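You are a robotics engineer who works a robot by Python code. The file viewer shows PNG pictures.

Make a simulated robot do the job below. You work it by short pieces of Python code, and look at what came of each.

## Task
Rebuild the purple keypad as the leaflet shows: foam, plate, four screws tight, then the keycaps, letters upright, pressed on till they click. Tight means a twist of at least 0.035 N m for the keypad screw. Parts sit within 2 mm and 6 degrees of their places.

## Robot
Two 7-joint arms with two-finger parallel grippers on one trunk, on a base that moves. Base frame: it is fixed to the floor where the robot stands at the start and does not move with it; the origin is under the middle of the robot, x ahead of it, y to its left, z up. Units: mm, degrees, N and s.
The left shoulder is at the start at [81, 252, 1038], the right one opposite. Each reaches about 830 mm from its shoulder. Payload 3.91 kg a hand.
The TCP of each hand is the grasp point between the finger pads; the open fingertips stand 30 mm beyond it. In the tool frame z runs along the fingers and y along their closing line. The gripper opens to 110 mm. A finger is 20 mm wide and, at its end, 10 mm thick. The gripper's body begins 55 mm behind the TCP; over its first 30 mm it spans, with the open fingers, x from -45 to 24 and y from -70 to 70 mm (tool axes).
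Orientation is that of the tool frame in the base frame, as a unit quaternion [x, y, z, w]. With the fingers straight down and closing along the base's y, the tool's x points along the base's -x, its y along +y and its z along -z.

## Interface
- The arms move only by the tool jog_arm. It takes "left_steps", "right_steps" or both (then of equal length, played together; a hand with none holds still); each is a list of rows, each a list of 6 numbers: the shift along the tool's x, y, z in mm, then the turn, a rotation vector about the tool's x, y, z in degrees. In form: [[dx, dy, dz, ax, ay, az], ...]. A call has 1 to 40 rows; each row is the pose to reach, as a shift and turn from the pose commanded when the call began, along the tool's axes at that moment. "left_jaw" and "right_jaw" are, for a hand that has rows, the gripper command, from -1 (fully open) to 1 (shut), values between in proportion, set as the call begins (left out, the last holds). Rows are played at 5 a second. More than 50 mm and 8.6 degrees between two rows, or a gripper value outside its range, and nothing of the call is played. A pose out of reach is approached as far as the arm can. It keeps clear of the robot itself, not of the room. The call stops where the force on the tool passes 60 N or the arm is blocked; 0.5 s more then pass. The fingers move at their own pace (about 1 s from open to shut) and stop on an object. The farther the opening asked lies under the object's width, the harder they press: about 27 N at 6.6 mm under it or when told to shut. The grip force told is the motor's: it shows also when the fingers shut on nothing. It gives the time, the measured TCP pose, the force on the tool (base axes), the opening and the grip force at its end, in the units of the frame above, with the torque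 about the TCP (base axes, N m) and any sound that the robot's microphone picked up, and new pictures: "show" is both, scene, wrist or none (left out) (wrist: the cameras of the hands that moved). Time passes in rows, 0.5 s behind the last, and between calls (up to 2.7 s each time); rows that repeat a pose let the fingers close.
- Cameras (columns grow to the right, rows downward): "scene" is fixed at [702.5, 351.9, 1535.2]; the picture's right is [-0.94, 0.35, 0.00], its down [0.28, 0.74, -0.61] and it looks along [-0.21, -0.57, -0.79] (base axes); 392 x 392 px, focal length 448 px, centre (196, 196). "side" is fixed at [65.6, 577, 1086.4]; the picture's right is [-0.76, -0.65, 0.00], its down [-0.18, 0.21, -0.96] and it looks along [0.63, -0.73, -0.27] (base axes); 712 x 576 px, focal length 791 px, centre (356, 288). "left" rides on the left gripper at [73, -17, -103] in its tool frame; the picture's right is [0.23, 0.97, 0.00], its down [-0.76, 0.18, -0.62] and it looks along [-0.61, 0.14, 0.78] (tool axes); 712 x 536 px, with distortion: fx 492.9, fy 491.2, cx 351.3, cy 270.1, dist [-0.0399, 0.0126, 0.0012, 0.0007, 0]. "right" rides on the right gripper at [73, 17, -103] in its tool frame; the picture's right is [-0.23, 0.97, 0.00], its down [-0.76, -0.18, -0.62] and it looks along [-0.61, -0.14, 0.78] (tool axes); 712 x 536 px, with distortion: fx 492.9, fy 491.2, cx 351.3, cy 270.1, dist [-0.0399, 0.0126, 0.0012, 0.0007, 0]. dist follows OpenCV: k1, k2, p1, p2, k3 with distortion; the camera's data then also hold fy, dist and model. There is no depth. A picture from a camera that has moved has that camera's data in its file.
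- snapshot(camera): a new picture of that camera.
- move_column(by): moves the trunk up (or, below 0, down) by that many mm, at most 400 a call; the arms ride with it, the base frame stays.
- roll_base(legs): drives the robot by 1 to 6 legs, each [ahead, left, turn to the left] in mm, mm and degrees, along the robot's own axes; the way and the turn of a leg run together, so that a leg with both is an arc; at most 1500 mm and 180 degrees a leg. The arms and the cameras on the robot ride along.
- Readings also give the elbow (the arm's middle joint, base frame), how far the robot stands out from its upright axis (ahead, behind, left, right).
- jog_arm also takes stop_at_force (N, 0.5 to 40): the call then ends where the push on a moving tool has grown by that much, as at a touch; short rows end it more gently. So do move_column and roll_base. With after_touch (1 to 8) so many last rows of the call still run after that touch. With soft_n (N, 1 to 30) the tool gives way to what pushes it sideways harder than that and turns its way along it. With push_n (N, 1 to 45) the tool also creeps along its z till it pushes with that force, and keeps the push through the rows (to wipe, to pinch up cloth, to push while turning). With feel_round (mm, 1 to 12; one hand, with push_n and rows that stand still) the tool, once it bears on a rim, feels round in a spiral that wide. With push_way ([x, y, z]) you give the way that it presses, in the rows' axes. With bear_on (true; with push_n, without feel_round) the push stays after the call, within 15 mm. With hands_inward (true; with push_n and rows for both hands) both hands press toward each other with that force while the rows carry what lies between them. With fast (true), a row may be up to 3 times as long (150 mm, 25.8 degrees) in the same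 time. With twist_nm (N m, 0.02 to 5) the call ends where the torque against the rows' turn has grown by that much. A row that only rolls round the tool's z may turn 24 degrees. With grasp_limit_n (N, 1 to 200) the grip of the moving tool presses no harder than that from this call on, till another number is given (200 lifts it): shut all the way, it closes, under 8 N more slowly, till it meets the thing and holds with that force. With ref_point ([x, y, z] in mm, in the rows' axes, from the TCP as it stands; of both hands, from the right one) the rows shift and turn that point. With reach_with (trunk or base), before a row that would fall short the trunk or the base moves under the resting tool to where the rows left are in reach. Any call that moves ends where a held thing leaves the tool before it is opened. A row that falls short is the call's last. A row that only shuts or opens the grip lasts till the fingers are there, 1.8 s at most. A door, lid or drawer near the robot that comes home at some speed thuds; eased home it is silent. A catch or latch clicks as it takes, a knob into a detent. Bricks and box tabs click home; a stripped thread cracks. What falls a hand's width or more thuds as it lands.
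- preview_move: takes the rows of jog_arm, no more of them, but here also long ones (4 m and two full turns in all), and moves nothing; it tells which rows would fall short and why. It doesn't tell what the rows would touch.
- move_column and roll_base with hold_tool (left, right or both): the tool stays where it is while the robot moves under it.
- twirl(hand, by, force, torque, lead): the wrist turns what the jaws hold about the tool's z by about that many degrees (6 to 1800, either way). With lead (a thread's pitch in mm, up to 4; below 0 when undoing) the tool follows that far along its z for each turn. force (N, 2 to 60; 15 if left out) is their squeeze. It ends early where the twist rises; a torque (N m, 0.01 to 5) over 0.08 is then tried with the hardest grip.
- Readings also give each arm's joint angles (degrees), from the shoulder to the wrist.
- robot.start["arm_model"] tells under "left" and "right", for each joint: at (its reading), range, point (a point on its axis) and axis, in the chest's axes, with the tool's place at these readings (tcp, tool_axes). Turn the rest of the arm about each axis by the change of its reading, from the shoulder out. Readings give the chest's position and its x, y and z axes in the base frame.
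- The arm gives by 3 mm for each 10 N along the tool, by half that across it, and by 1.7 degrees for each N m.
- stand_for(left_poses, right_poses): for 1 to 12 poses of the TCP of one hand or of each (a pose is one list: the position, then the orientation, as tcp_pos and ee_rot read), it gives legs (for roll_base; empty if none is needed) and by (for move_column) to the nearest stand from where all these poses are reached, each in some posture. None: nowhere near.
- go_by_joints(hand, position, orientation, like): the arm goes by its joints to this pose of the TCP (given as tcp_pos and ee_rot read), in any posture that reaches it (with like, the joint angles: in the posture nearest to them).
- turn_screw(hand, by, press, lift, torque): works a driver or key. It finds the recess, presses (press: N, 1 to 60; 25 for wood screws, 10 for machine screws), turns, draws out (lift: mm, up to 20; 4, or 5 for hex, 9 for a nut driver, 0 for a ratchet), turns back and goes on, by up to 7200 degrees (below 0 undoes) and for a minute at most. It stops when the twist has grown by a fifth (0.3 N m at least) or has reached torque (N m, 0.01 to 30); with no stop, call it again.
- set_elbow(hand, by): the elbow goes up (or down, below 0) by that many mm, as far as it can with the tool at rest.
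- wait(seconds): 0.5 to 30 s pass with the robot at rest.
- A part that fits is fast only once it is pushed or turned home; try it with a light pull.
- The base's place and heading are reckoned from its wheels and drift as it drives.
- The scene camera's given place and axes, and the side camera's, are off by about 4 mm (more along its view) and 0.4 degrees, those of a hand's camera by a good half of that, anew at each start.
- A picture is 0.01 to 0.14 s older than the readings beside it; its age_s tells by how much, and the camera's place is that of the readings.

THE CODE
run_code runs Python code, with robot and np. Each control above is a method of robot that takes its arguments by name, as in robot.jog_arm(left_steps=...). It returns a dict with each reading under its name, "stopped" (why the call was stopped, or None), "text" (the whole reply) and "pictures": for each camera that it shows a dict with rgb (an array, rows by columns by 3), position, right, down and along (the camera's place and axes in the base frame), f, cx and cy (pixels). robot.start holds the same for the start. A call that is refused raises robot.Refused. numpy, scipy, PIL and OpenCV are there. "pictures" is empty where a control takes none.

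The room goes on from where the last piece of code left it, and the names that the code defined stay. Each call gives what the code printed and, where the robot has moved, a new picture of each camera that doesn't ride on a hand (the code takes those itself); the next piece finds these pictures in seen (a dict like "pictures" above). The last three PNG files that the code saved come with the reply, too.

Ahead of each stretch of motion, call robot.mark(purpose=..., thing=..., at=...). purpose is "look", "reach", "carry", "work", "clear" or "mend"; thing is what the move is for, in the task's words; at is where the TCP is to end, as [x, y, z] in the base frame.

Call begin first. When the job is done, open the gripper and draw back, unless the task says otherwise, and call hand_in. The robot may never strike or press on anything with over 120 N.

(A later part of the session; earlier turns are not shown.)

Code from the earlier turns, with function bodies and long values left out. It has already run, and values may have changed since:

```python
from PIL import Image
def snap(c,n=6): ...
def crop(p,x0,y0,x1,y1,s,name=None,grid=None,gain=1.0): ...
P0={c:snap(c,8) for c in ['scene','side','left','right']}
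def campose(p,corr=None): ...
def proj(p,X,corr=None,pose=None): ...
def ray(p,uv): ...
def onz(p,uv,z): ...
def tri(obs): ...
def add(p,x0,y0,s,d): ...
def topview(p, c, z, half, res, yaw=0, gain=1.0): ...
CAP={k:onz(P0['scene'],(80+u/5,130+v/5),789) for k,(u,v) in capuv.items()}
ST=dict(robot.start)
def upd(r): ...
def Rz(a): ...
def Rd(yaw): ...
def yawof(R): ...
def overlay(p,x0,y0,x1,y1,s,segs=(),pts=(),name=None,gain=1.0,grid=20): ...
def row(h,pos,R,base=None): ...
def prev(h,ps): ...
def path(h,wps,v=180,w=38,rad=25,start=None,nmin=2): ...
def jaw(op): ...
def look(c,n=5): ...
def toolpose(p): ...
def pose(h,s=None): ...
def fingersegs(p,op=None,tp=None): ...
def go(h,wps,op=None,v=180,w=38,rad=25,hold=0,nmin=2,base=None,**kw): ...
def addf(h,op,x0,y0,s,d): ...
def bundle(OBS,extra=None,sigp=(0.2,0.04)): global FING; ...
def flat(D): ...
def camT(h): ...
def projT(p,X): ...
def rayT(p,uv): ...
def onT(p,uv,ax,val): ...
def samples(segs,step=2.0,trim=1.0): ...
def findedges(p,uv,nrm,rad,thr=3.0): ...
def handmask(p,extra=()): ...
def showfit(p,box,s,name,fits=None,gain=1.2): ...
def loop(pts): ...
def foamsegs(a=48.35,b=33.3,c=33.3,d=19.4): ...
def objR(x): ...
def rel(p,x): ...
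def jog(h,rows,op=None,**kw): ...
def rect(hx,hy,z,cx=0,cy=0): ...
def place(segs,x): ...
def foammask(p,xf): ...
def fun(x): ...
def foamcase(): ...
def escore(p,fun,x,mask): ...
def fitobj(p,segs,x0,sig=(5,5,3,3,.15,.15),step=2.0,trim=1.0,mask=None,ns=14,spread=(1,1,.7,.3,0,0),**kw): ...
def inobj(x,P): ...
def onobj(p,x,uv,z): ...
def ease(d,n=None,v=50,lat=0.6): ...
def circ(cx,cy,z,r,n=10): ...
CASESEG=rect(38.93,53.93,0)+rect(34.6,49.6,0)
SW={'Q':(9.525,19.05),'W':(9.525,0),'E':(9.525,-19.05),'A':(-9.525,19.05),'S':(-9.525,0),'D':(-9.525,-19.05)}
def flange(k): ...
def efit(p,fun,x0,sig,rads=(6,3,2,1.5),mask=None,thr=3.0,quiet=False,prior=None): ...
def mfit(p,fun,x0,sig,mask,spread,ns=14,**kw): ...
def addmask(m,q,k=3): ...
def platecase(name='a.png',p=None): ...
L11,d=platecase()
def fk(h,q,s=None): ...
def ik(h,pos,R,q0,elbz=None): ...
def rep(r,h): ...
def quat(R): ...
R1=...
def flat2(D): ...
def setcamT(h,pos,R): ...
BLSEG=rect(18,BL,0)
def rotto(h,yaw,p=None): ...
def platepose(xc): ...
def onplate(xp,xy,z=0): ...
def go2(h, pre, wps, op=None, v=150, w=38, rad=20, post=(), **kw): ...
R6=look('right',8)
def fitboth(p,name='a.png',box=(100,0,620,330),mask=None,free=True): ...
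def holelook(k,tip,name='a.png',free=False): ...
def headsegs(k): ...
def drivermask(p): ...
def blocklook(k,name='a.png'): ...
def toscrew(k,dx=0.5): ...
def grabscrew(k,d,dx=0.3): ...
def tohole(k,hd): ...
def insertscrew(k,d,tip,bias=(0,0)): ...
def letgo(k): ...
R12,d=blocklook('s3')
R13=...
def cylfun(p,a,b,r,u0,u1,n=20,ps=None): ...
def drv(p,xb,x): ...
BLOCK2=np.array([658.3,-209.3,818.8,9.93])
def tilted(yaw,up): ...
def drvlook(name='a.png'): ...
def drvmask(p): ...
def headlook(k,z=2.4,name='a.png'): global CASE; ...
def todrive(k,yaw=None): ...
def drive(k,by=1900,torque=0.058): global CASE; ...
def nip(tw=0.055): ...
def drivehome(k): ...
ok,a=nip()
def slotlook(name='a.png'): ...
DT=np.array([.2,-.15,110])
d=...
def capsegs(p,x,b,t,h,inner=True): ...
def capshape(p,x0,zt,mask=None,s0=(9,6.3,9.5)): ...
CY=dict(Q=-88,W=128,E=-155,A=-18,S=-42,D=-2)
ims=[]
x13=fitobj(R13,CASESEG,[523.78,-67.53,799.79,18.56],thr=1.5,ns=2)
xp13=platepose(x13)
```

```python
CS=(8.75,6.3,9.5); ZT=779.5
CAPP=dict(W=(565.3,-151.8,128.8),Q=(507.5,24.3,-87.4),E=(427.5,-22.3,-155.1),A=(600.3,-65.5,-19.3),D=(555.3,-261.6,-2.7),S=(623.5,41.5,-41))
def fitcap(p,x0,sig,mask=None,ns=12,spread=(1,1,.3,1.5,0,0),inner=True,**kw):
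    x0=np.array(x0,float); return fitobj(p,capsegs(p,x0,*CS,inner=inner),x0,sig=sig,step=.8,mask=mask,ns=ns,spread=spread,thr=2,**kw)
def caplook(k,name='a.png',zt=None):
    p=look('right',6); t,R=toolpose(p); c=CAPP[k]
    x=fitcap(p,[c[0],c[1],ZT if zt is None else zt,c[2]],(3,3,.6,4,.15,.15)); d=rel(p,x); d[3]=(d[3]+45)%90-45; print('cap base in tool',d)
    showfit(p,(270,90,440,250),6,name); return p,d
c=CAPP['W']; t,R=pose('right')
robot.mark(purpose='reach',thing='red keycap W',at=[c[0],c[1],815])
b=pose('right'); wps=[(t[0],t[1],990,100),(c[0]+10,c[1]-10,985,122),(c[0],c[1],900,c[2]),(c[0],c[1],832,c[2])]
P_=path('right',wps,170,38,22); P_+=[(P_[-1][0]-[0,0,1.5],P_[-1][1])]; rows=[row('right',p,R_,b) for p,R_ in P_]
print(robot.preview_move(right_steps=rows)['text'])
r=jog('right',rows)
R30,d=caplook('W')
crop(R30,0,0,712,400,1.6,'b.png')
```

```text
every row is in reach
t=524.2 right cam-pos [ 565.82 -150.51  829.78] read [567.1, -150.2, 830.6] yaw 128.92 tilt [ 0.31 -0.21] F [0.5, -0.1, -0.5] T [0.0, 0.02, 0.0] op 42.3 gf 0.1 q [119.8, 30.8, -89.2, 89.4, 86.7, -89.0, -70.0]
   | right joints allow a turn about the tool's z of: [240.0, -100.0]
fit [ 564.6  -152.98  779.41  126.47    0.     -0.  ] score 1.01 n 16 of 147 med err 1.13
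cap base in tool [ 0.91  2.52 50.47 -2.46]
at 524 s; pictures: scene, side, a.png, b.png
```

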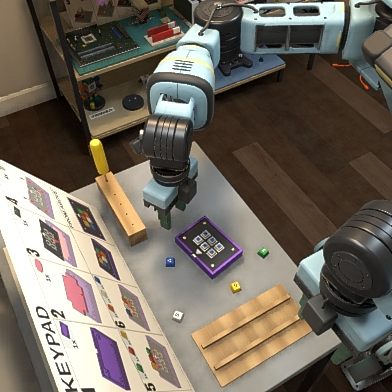

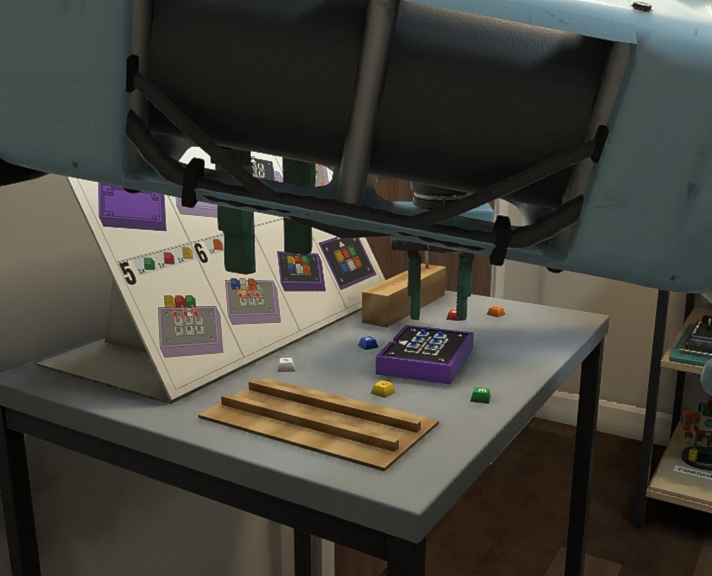

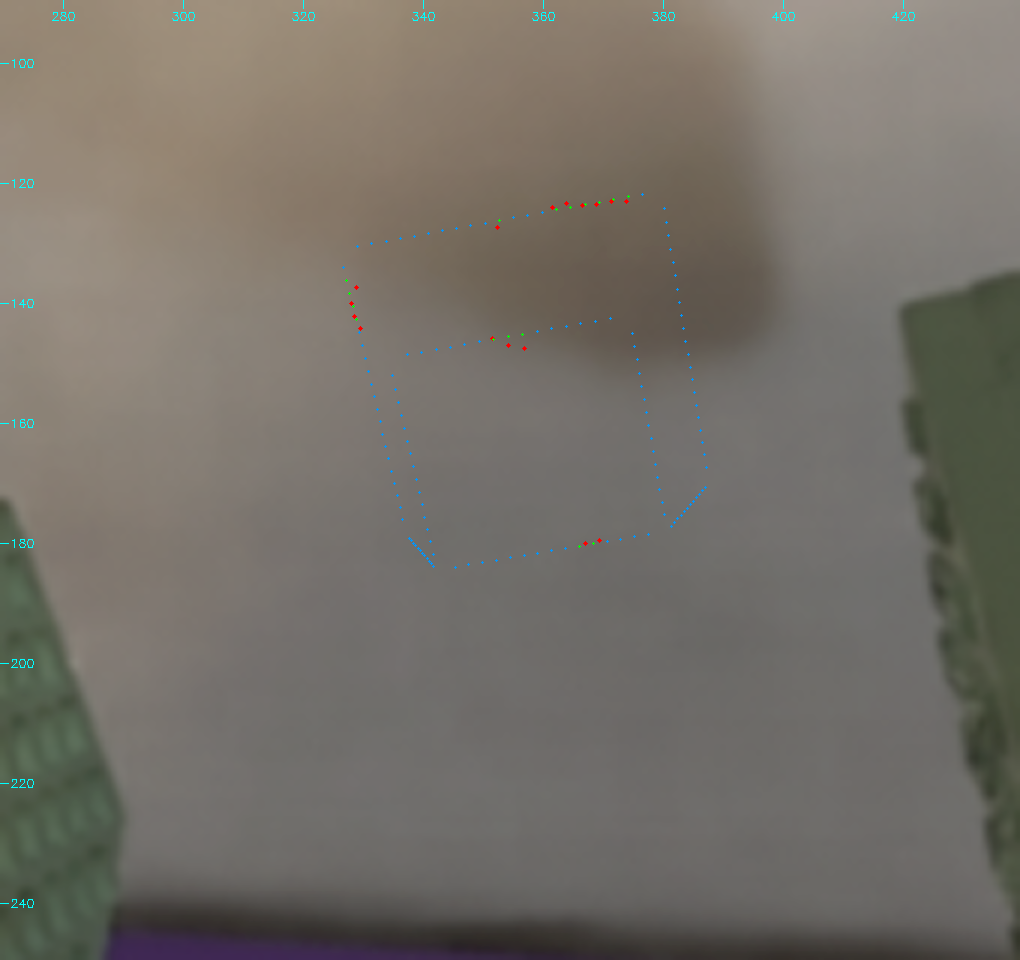

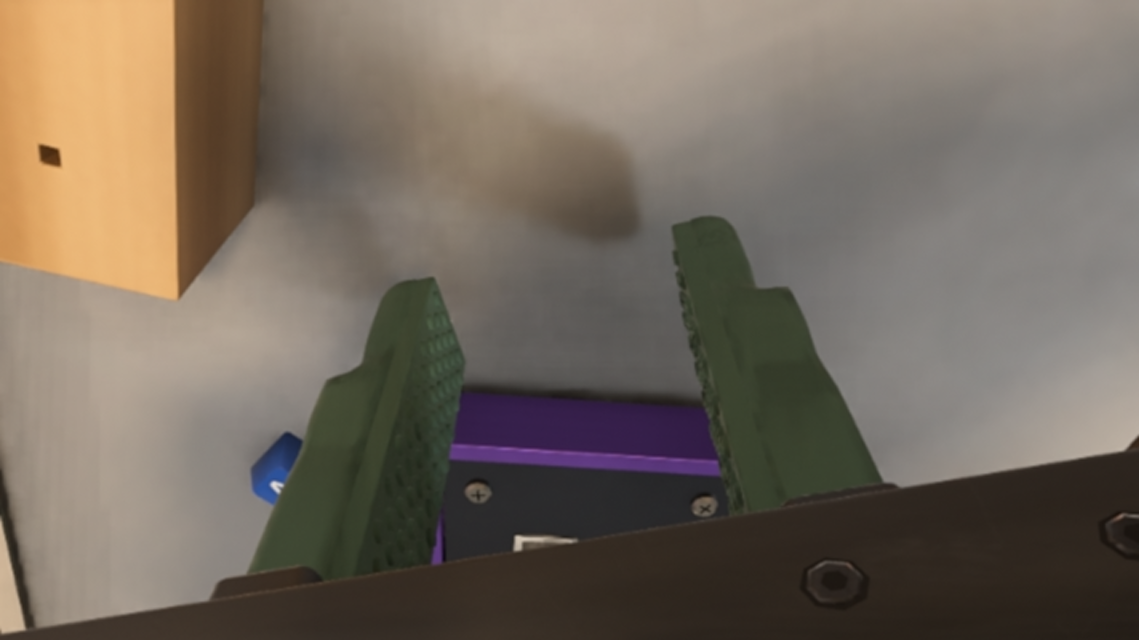

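```python
S=look('side',12); C3=look('scene',10)
crop(S,420,295,520,340,14,'a.png',grid=10)
print(onz(S,(453,315),784.5))
Image.fromarray(np.hstack([crop(P0['scene'],80,130,300,340,3.4),crop(C3,80,130,300,340,3.4)])).save('b.png')
q=onz(S,(453.5,315),784.5); print(proj(R30,q),proj(C3,q))
Lx=look('left',6); print(proj(Lx,q)); crop(Lx,0,0,712,400,1.6,'c.png')
```

```text
[ 587.84 -213.19  784.5 ]
[383.35 -81.89] [155.01 201.36]
[-516.62  -73.72]
at 524 s; pictures: a.png, b.png, c.png
```

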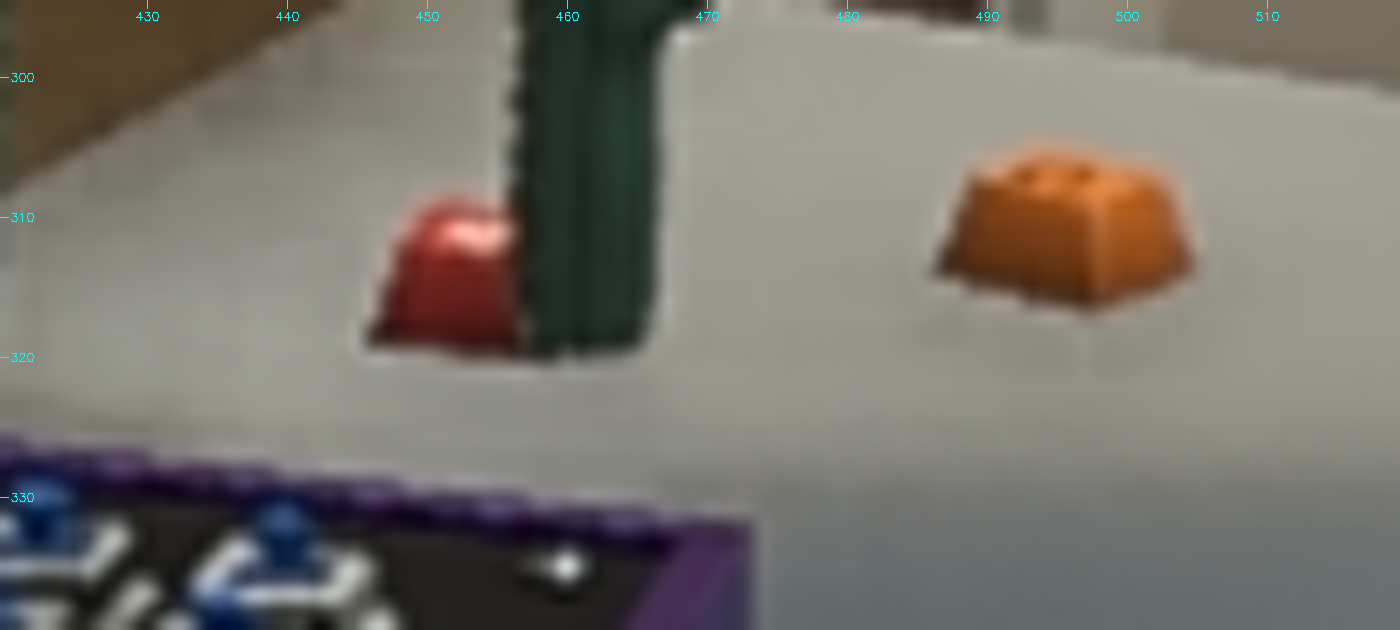

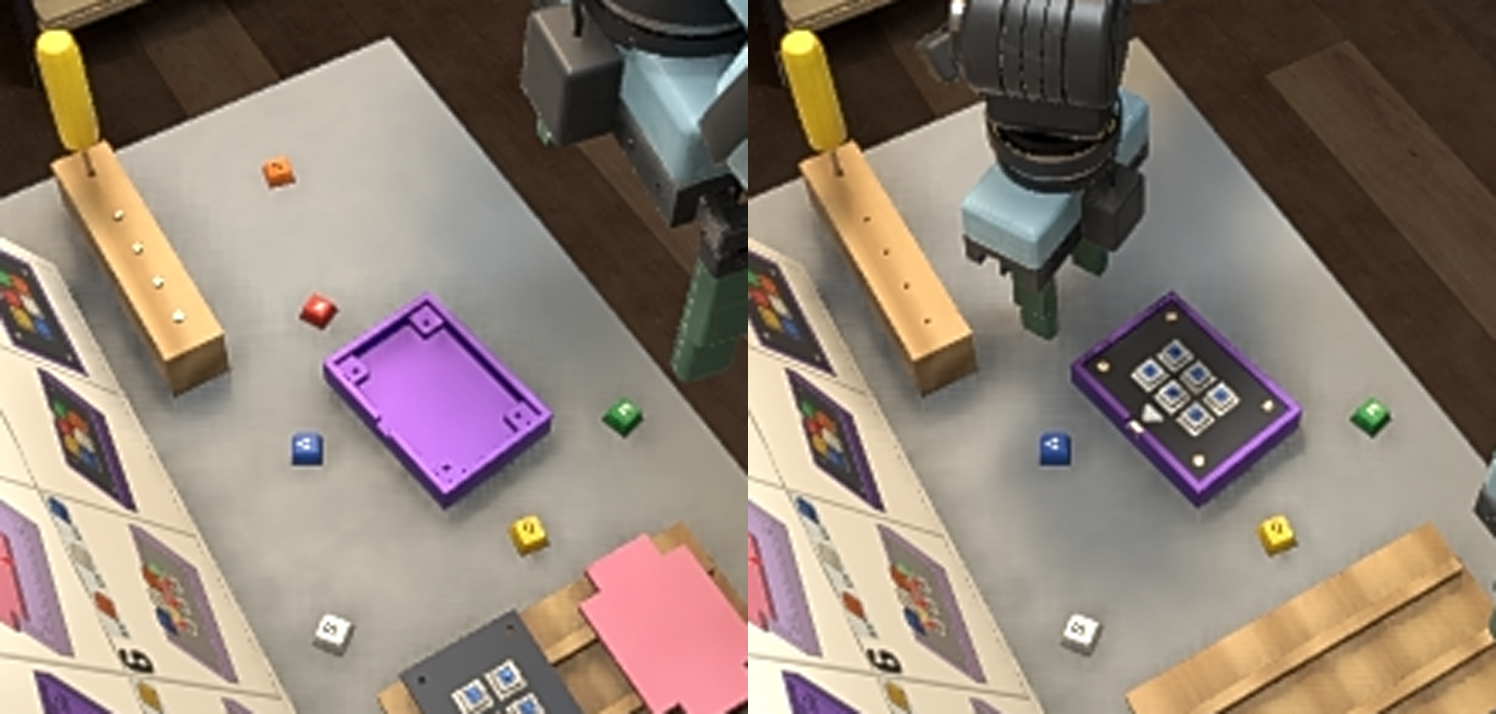

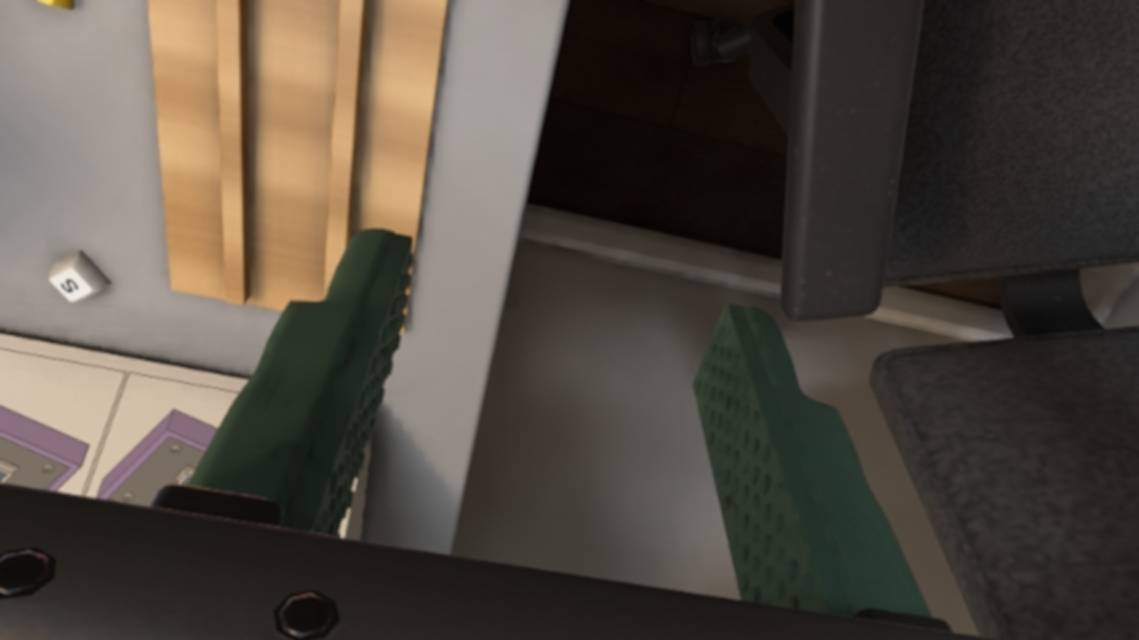

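```python
m=np.zeros((576,712),np.uint8); xd=fitcap(S,[*CAPP['D'][:2],780.5,CAPP['D'][2]],(6,6,.05,4,.1,.1),mask=m,inner=False)
m[280:322,455:469]=1; xw=fitcap(S,[587.5,-215,780.5,125],(6,6,.05,15,.1,.1),mask=m,inner=False,spread=(2,2,0,8,0,0))
w=xw[:2]+np.array(CAPP['D'][:2])-xd[:2]; print(w)
CAPP['W']=(w[0],w[1],float(np.clip(xw[3],115,129))); c=CAPP['W']
robot.mark(purpose='reach',thing='red keycap W',at=[c[0],c[1],815])
r=go('right',[(c[0],c[1],831,c[2])],op=30,v=90)
R31=look('right',6); crop(R31,0,0,712,400,1.6,'b.png')
x=fitcap(R31,[c[0],c[1],ZT,c[2]],(6,6,.6,10,.15,.15),ns=25,spread=(2.5,2.5,.3,5,0,0),rads=(9,5,3,1.5)); print(rel(R31,x)); showfit(R31,(270,90,440,250),6,'a.png')
```

```text
fit [ 554.38 -260.01  780.5    -0.63    0.01    0.  ] score 8.56 n 96 of 96 med err 0.27
fit [ 586.7  -213.51  780.5   116.33   -0.     -0.  ] score 9.29 n 55 of 102 med err 0.10
[ 587.62 -215.1 ]
t=525.9 right cam-pos [ 587.99 -214.78  829.69] read [589.8, -214.3, 829.9] yaw 116.29 tilt [-0.24  0.25] F [-0.1, 0.2, -0.3] T [-0.01, 0.0, -0.01] op 30.3 gf 0.0 q [118.9, 36.5, -87.6, 85.0, 86.8, -89.5, -67.7]
   | right joints allow a turn about the tool's z of: [240.0, -100.0]
fit [ 585.67 -219.33  778.89  113.51    0.01   -0.01] score 2.74 n 89 of 147 med err 0.48
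[ 3.34  4.   50.78 -2.78]
at 526 s; pictures: scene, side, b.png, a.png
```

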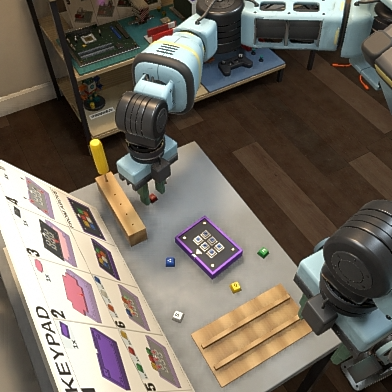

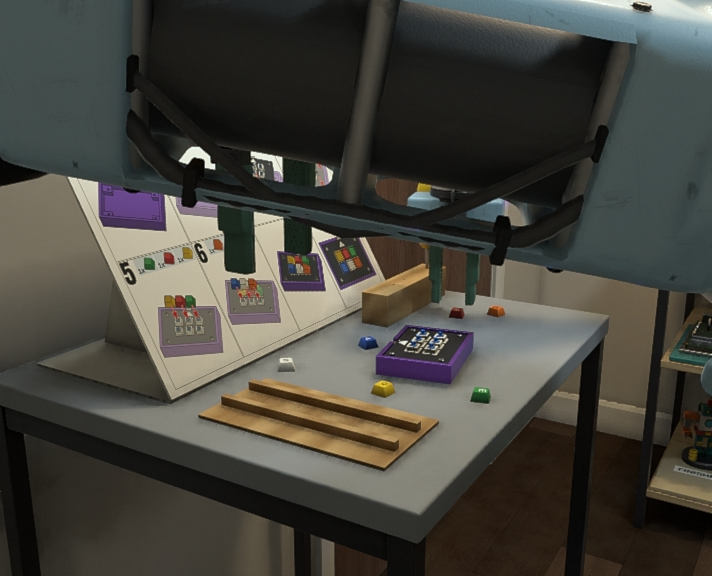

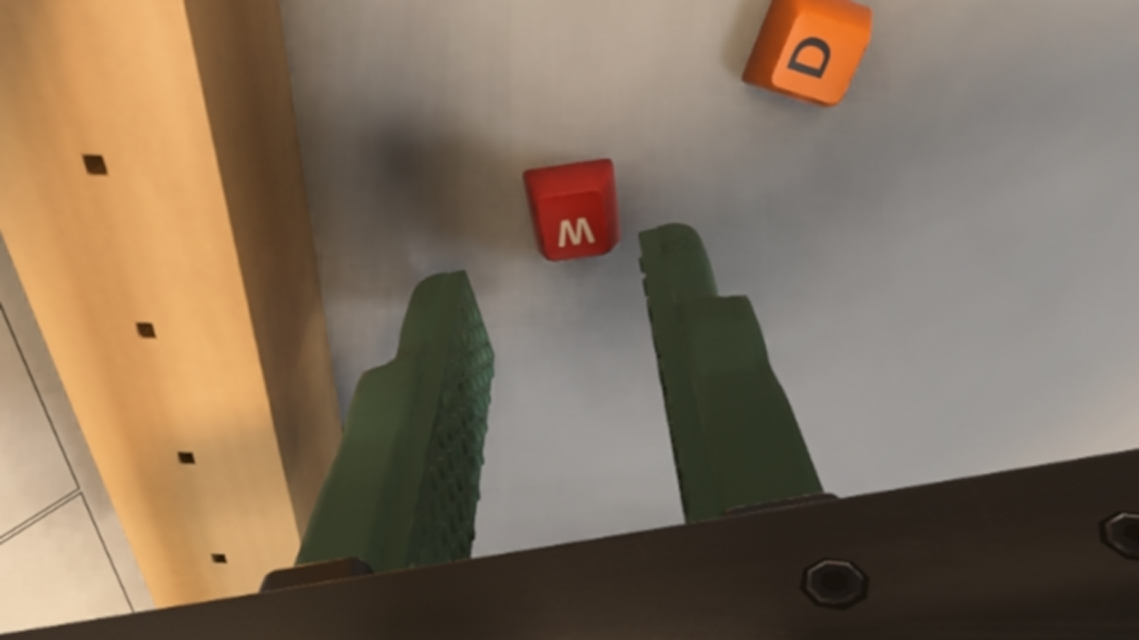

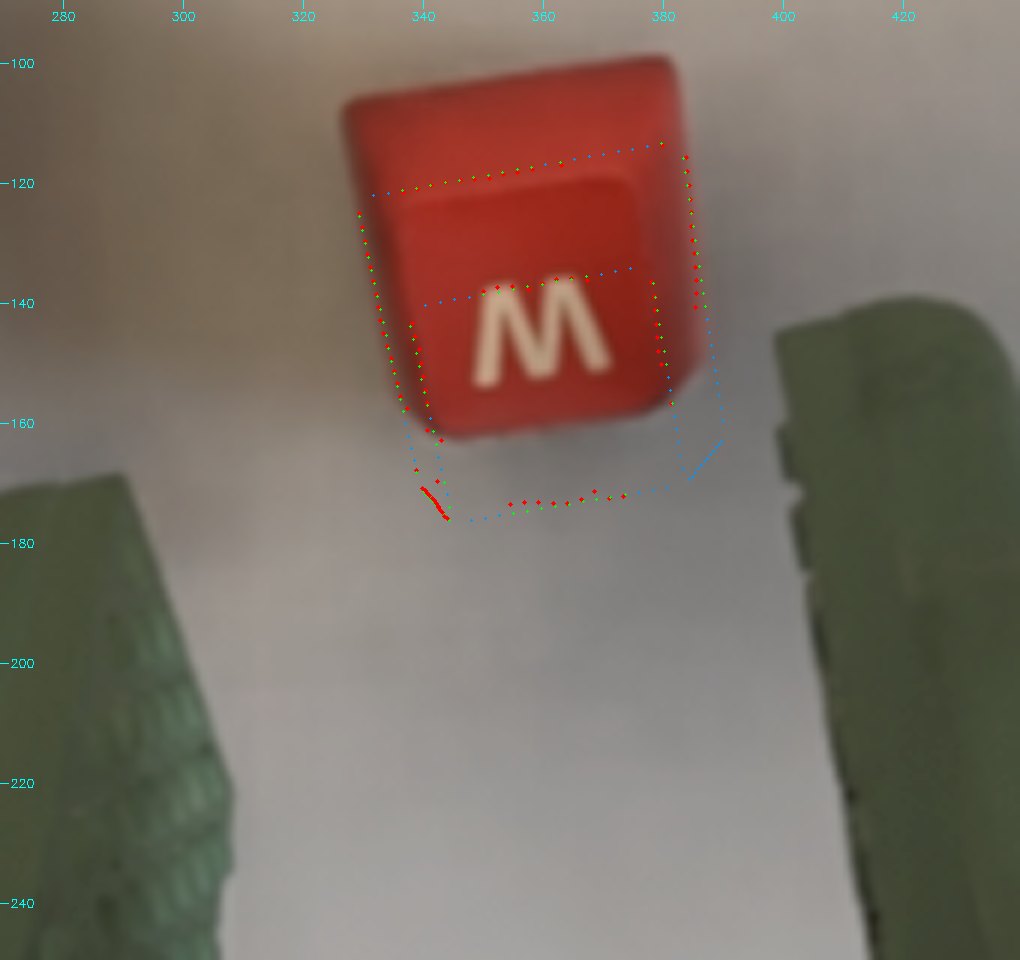

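```python
import inspect
CAPP['W']=(587.7,-224.3,113)
p,d=caplook('W'); print(toolpose(p)[0], yawof(toolpose(p)[1]))
Image.fromarray(p['rgb'].astype(np.uint8)).save('b.png')
s=look('scene',4); crop(s,60,100,392,392,3,'c.png')
print(ST.keys())
```

```text
fit [ 587.71 -224.01  778.7   111.68    0.      0.  ] score 4.97 n 133 of 147 med err 0.21
cap base in tool [ 8.44  4.24 50.94 -4.61]
[ 587.99 -214.78  829.69] 116.28956662469632
dict_keys(['stopped', 'text', 'time_s', 'left_tcp_pos', 'left_ee_rot', 'left_force', 'left_torque', 'left_opening', 'left_grasp_force', 'left_joint angles', 'left_elbow', 'right_tcp_pos', 'right_ee_rot', 'right_force', 'right_torque', 'right_opening', 'right_grasp_force', 'right_joint angles', 'right_elbow', 'trunk travel left (down, up)', 'robot x, y, heading', 'stands out', 'chest position', 'chest axes', 'pictures', 'arm_model', "left joints allow a turn about the tool's z of", 'stopped in row 7 (left hand)', 'left_mean force', 'right_mean force', 'stopped in row 9 (left hand)', 'stopped in row 12 (left hand)', "right joints allow a turn about the tool's z of", 'stopped in row 10 (right hand)', 'turned', 'stopped in row 8 (right hand)', 'stopped in row 7 (right hand)'])
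at 526 s; pictures: a.png, b.png, c.png
```

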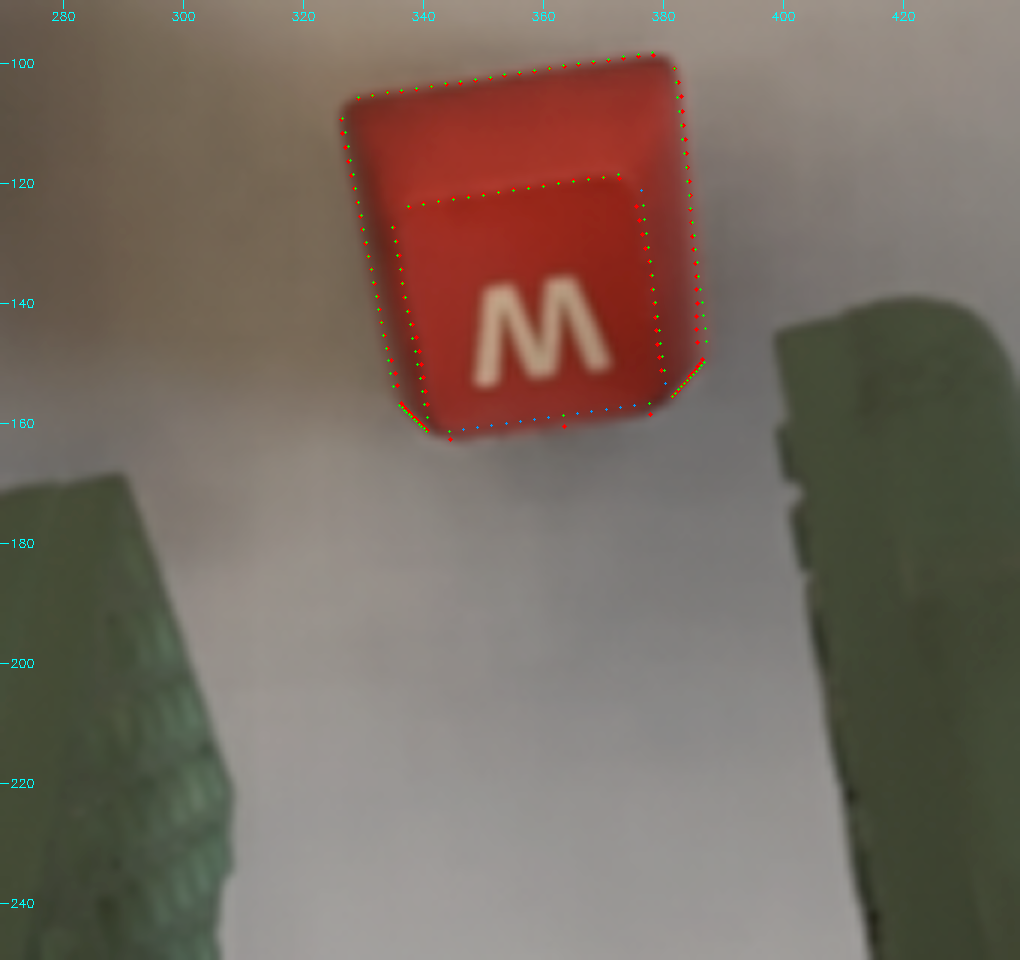

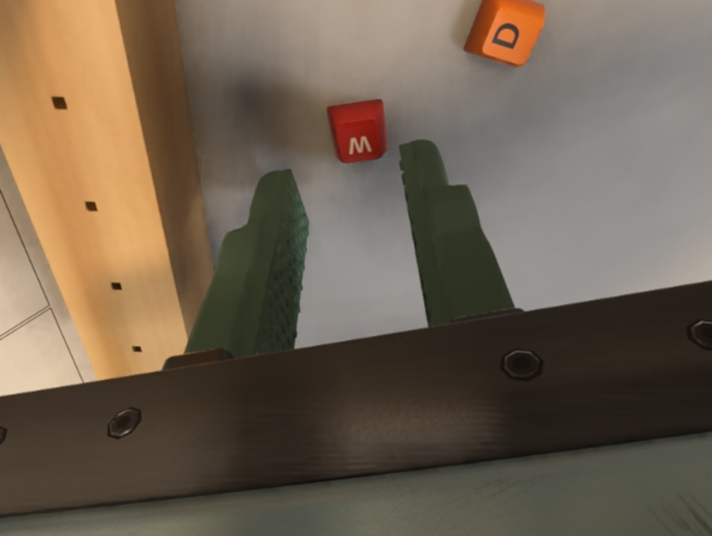

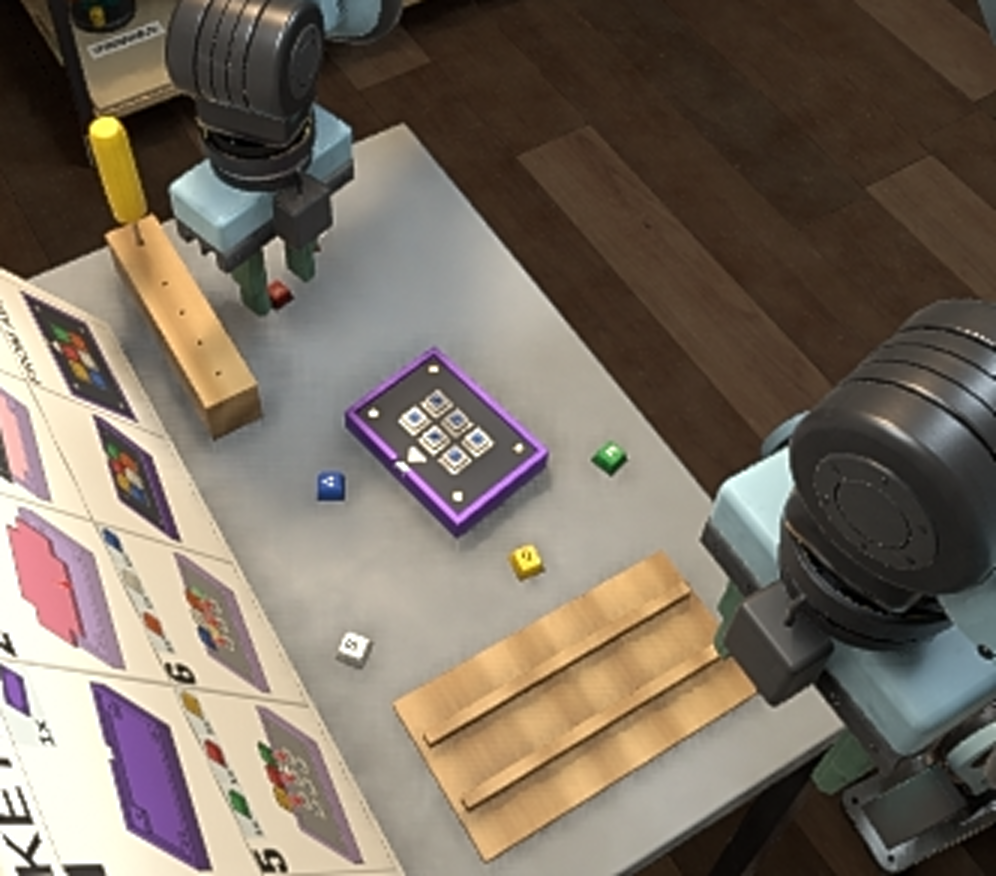

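```python
CAPP['W']=(587.7,-224.0,111.7)
robot.mark(purpose='reach',thing='red keycap W',at=[587.7,-224.0,814.5])
r=jog('right',ease([7.8,3.9,15.0,0,0,4.6],n=4))
p,d=caplook('W'); print(toolpose(p)[0])
```

```text
t=526.9 right cam-pos [ 588.8  -223.99  815.78] read [589.7, -224.0, 816.0] yaw 111.56 tilt [-0.27  0.1 ] F [0.2, -0.1, -0.5] T [0.02, 0.04, 0.01] op 30.3 gf 0.1 q [117.5, 37.4, -87.8, 84.9, 85.8, -88.3, -63.9]
   | right joints allow a turn about the tool's z of: [230.0, -100.0]
fit [ 588.61 -224.61  779.06  111.73    0.02   -0.02] score 4.64 n 146 of 147 med err 0.33
cap base in tool [ 0.63  0.27 36.72  0.17]
[ 588.8  -223.99  815.78]
at 527 s; pictures: scene, side, a.png
```

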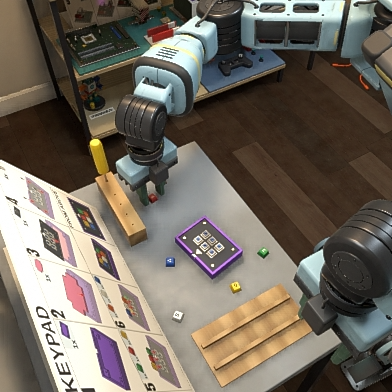

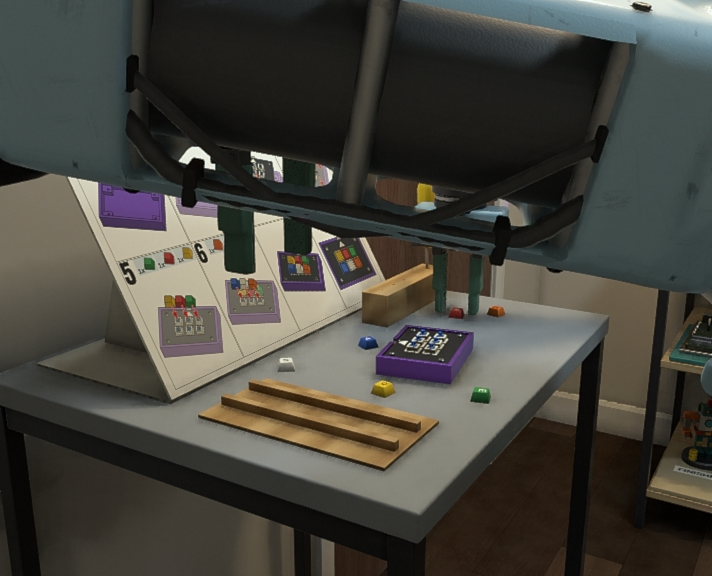

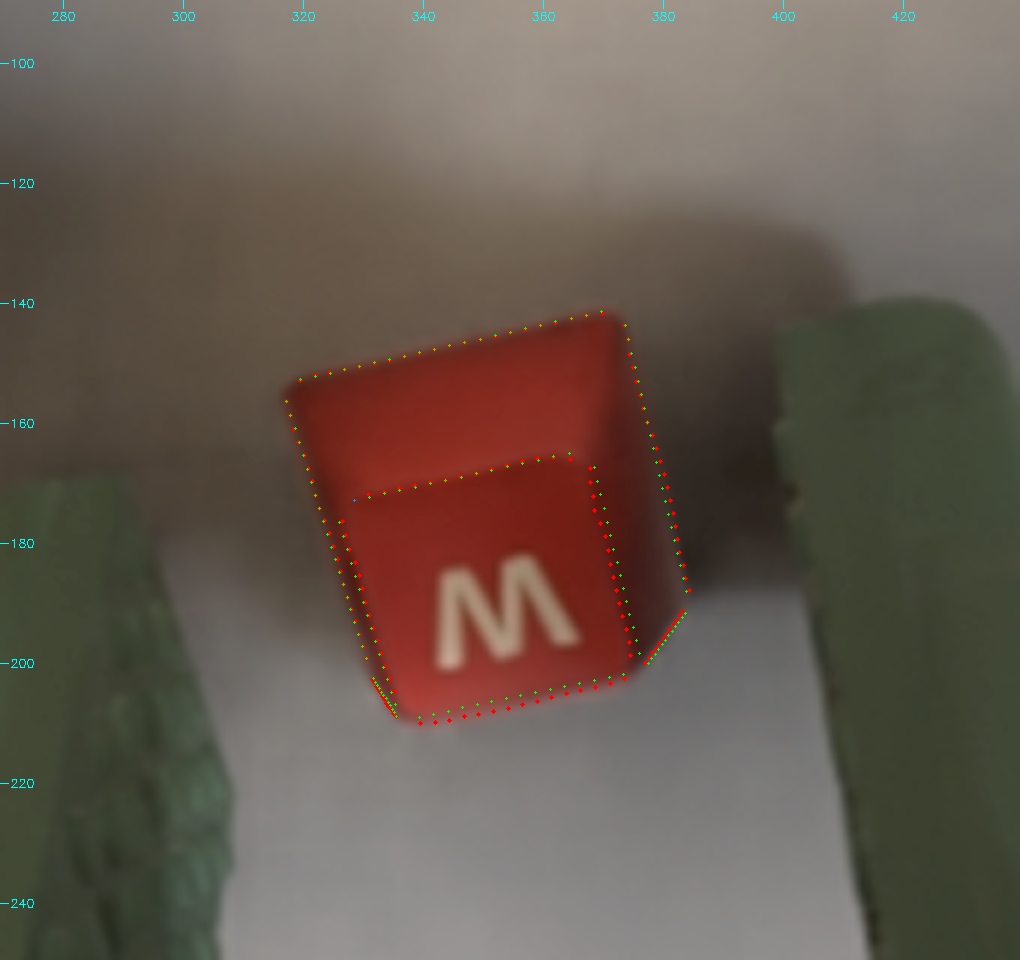

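```python
r=jog('right',[[0.3,0.1,1.2,0,0,0]]*5,op=0,grasp_limit_n=15)
CAPP['W']=(588.6,-224.6,111.7)
p,d=caplook('W'); print(toolpose(p)[0])
```

```text
t=528.4 right cam-pos [ 588.38 -223.48  817.19] read [589.9, -224.7, 817.2] yaw 111.50 tilt [-0.1   0.21] F [0.3, -0.4, 4.2] T [-0.04, 0.02, -0.01] op 12.8 gf 14.3 q [117.5, 37.6, -87.6, 85.1, 85.7, -88.3, -63.9]
   | right_mean force: [-0.5, -0.14, 2.25]
   | right joints allow a turn about the tool's z of: [230.0, -100.0]
fit [ 588.17 -223.5   779.63  111.39   -0.     -0.03] score 4.80 n 46 of 147 med err 0.18
cap base in tool [ 0.09  0.2  37.56 -0.12]
[ 588.38 -223.48  817.19]
at 528 s; pictures: scene, side, a.png
```

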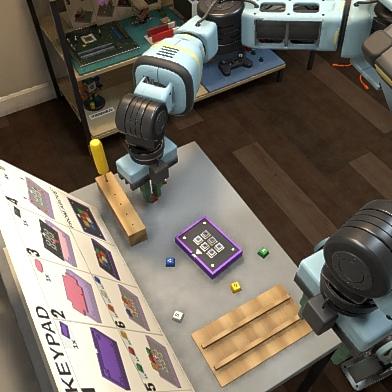

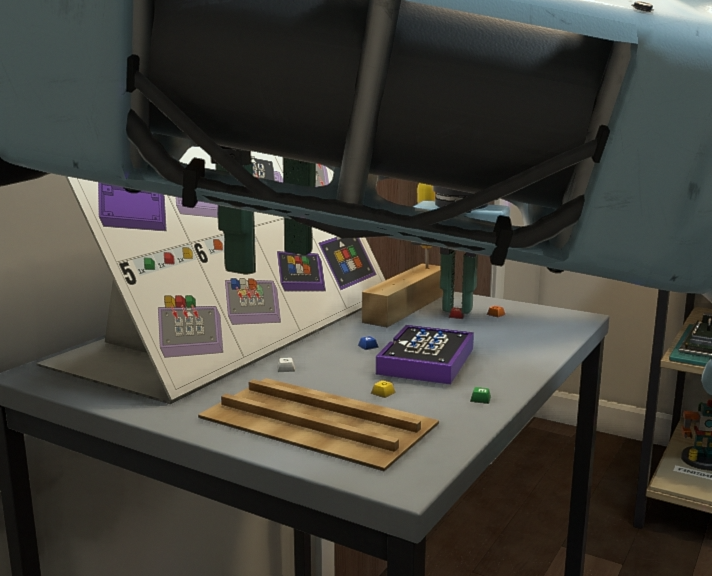

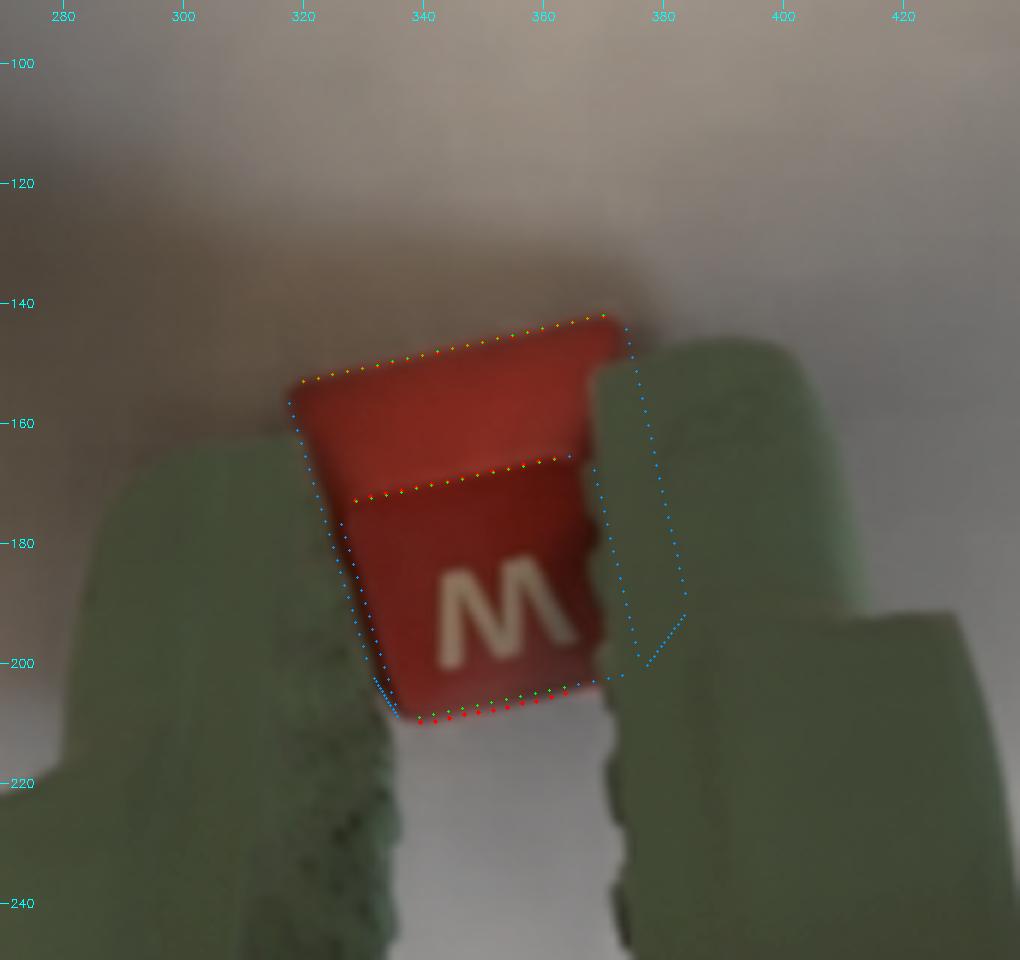

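```python
pW0=p
for i in range(2):
    r=upd(robot.wait(seconds=1.5)); rep(r,'right')
    p,d=caplook('W')
crop(p,290,130,420,230,8,'b.png',gain=1.8)
```

```text
t=529.9 right cam-pos [ 588.74 -223.7   818.55] read [589.5, -224.6, 820.0] yaw 111.57 tilt [-0.35  0.37] F [-1.0, -0.1, 8.3] T [-0.06, 0.01, 0.0] op 0.0 gf 21.3 q [117.6, 37.5, -87.4, 84.9, 86.0, -88.6, -64.1]
   | right_mean force: [-1.68, -0.58, 7.42]
fit [ 588.89 -223.95  779.47  111.15    0.     -0.  ] score 5.84 n 23 of 147 med err 0.06
cap base in tool [ 0.61 -0.18 39.08 -0.42]
t=531.4 right cam-pos [ 588.71 -223.61  818.63] read [589.5, -224.6, 820.0] yaw 111.58 tilt [-0.31  0.36] F [-2.1, -1.1, 6.9] T [-0.06, 0.06, 0.01] op 0.0 gf 20.9 q [117.6, 37.6, -87.4, 84.9, 86.0, -88.6, -64.1]
   | right_mean force: [-0.98, -0.6, 7.77]
fit [ 588.89 -223.83  779.49  111.18    0.     -0.  ] score 5.79 n 23 of 147 med err 0.07
cap base in tool [ 0.58 -0.19 39.15 -0.4 ]
at 531 s; pictures: scene, side, a.png, b.png
```

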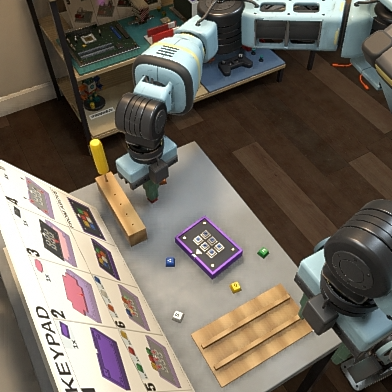

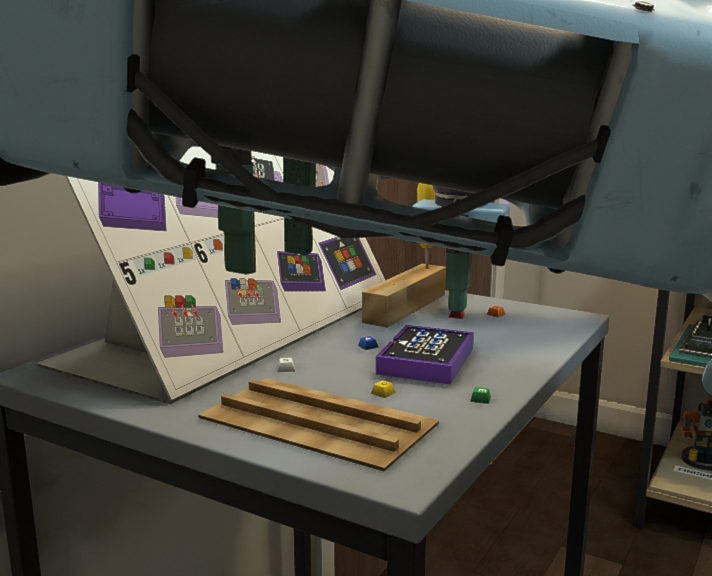

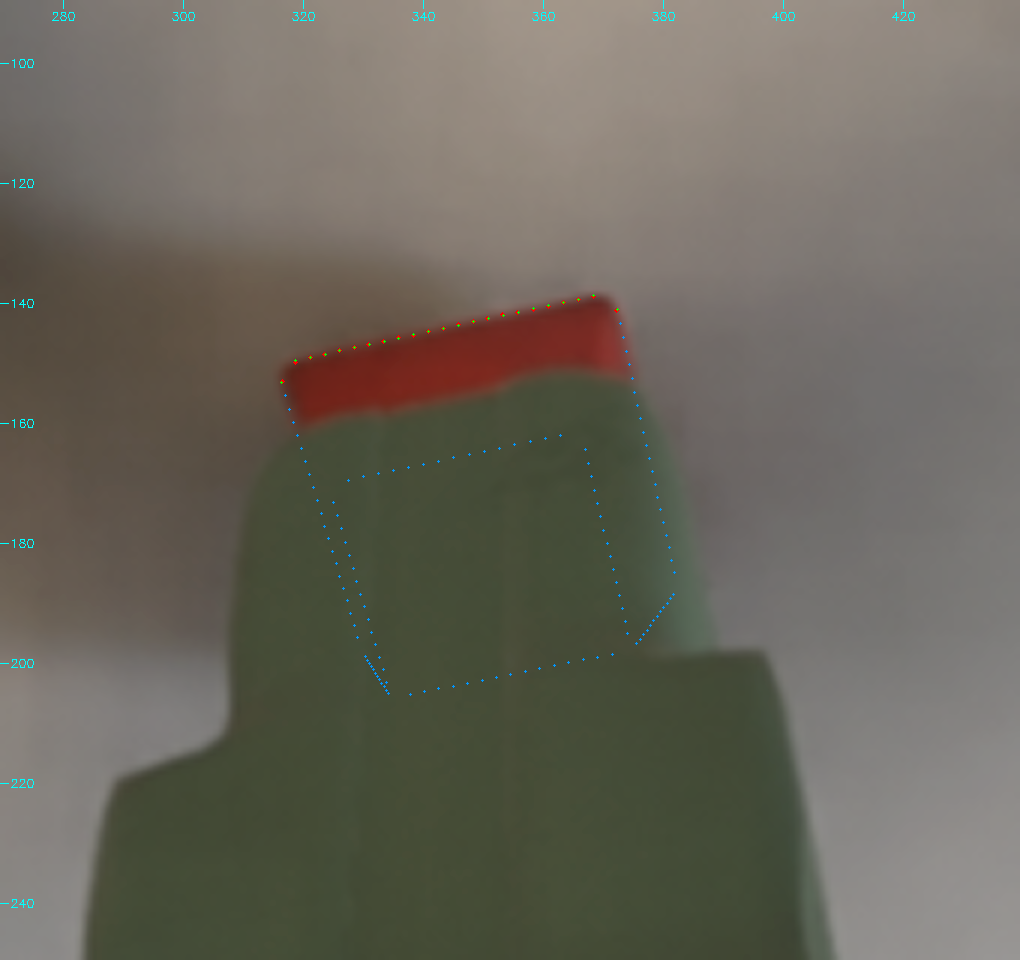

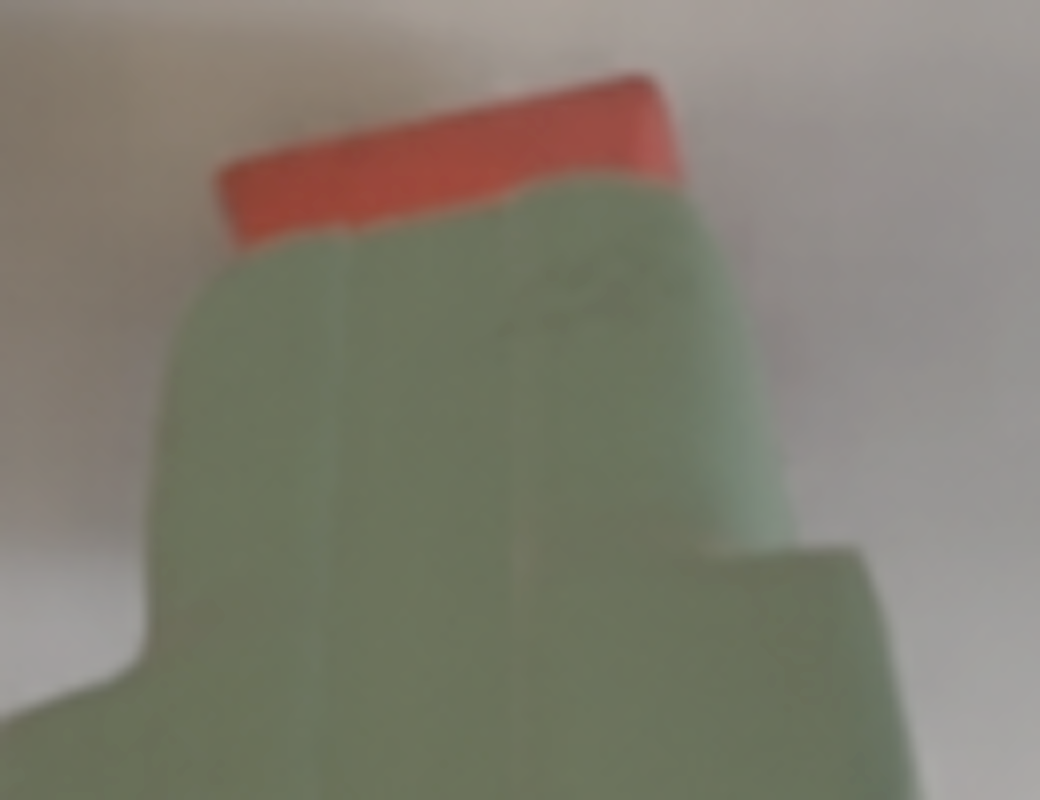

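```python
robot.mark(purpose='mend',thing='red keycap W',at=[588.7,-223.9,812.0])
r=jog('right',[[0,0,-3.5,0,0,0],[0,0,-5.5,0,0,0]])
r=jog('right',[[0,0,0,0,0,0],[0,0,0.3,0,0,0],[0,0,3,0,0,0],[0,0,6.5,0,0,0],[0,0,8.2,0,0,0]],op=26,stop_at_force=4)
CAPP['W']=(588.9,-223.9,111.3)
p,d=caplook('W'); print(toolpose(p)[0])
```

```text
t=531.7 right cam-pos [ 588.79 -223.65  818.63] read [589.6, -224.5, 820.1] yaw 111.58 tilt [-0.43  0.34] F [-1.1, 1.5, 1.5] T [-0.01, 0.01, 0.01] op 0.0 gf 21.2 q [117.6, 37.6, -87.4, 84.9, 86.0, -88.7, -64.1]
   | right joints allow a turn about the tool's z of: [230.0, -100.0]
   | stopped in row 1 (right hand): the held thing left the tool; the commanded pose is now the measured one
t=533.2 right cam-pos [ 588.76 -225.28  810.22] read [589.2, -224.4, 811.2] yaw 111.55 tilt [-0.53  0.32] F [0.8, 0.1, -1.2] T [0.01, 0.0, 0.02] op 25.8 gf 0.0 q [116.8, 37.5, -87.6, 84.8, 85.5, -88.0, -64.1]
   | right joints allow a turn about the tool's z of: [230.0, -100.0]
fit [ 591.55 -224.35  778.71  111.57    0.     -0.02] score 4.57 n 138 of 147 med err 0.30
cap base in tool [ 0.43 -3.14 31.49  0.02]
[ 588.76 -225.28  810.22]
at 533 s; pictures: scene, side, a.png
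```

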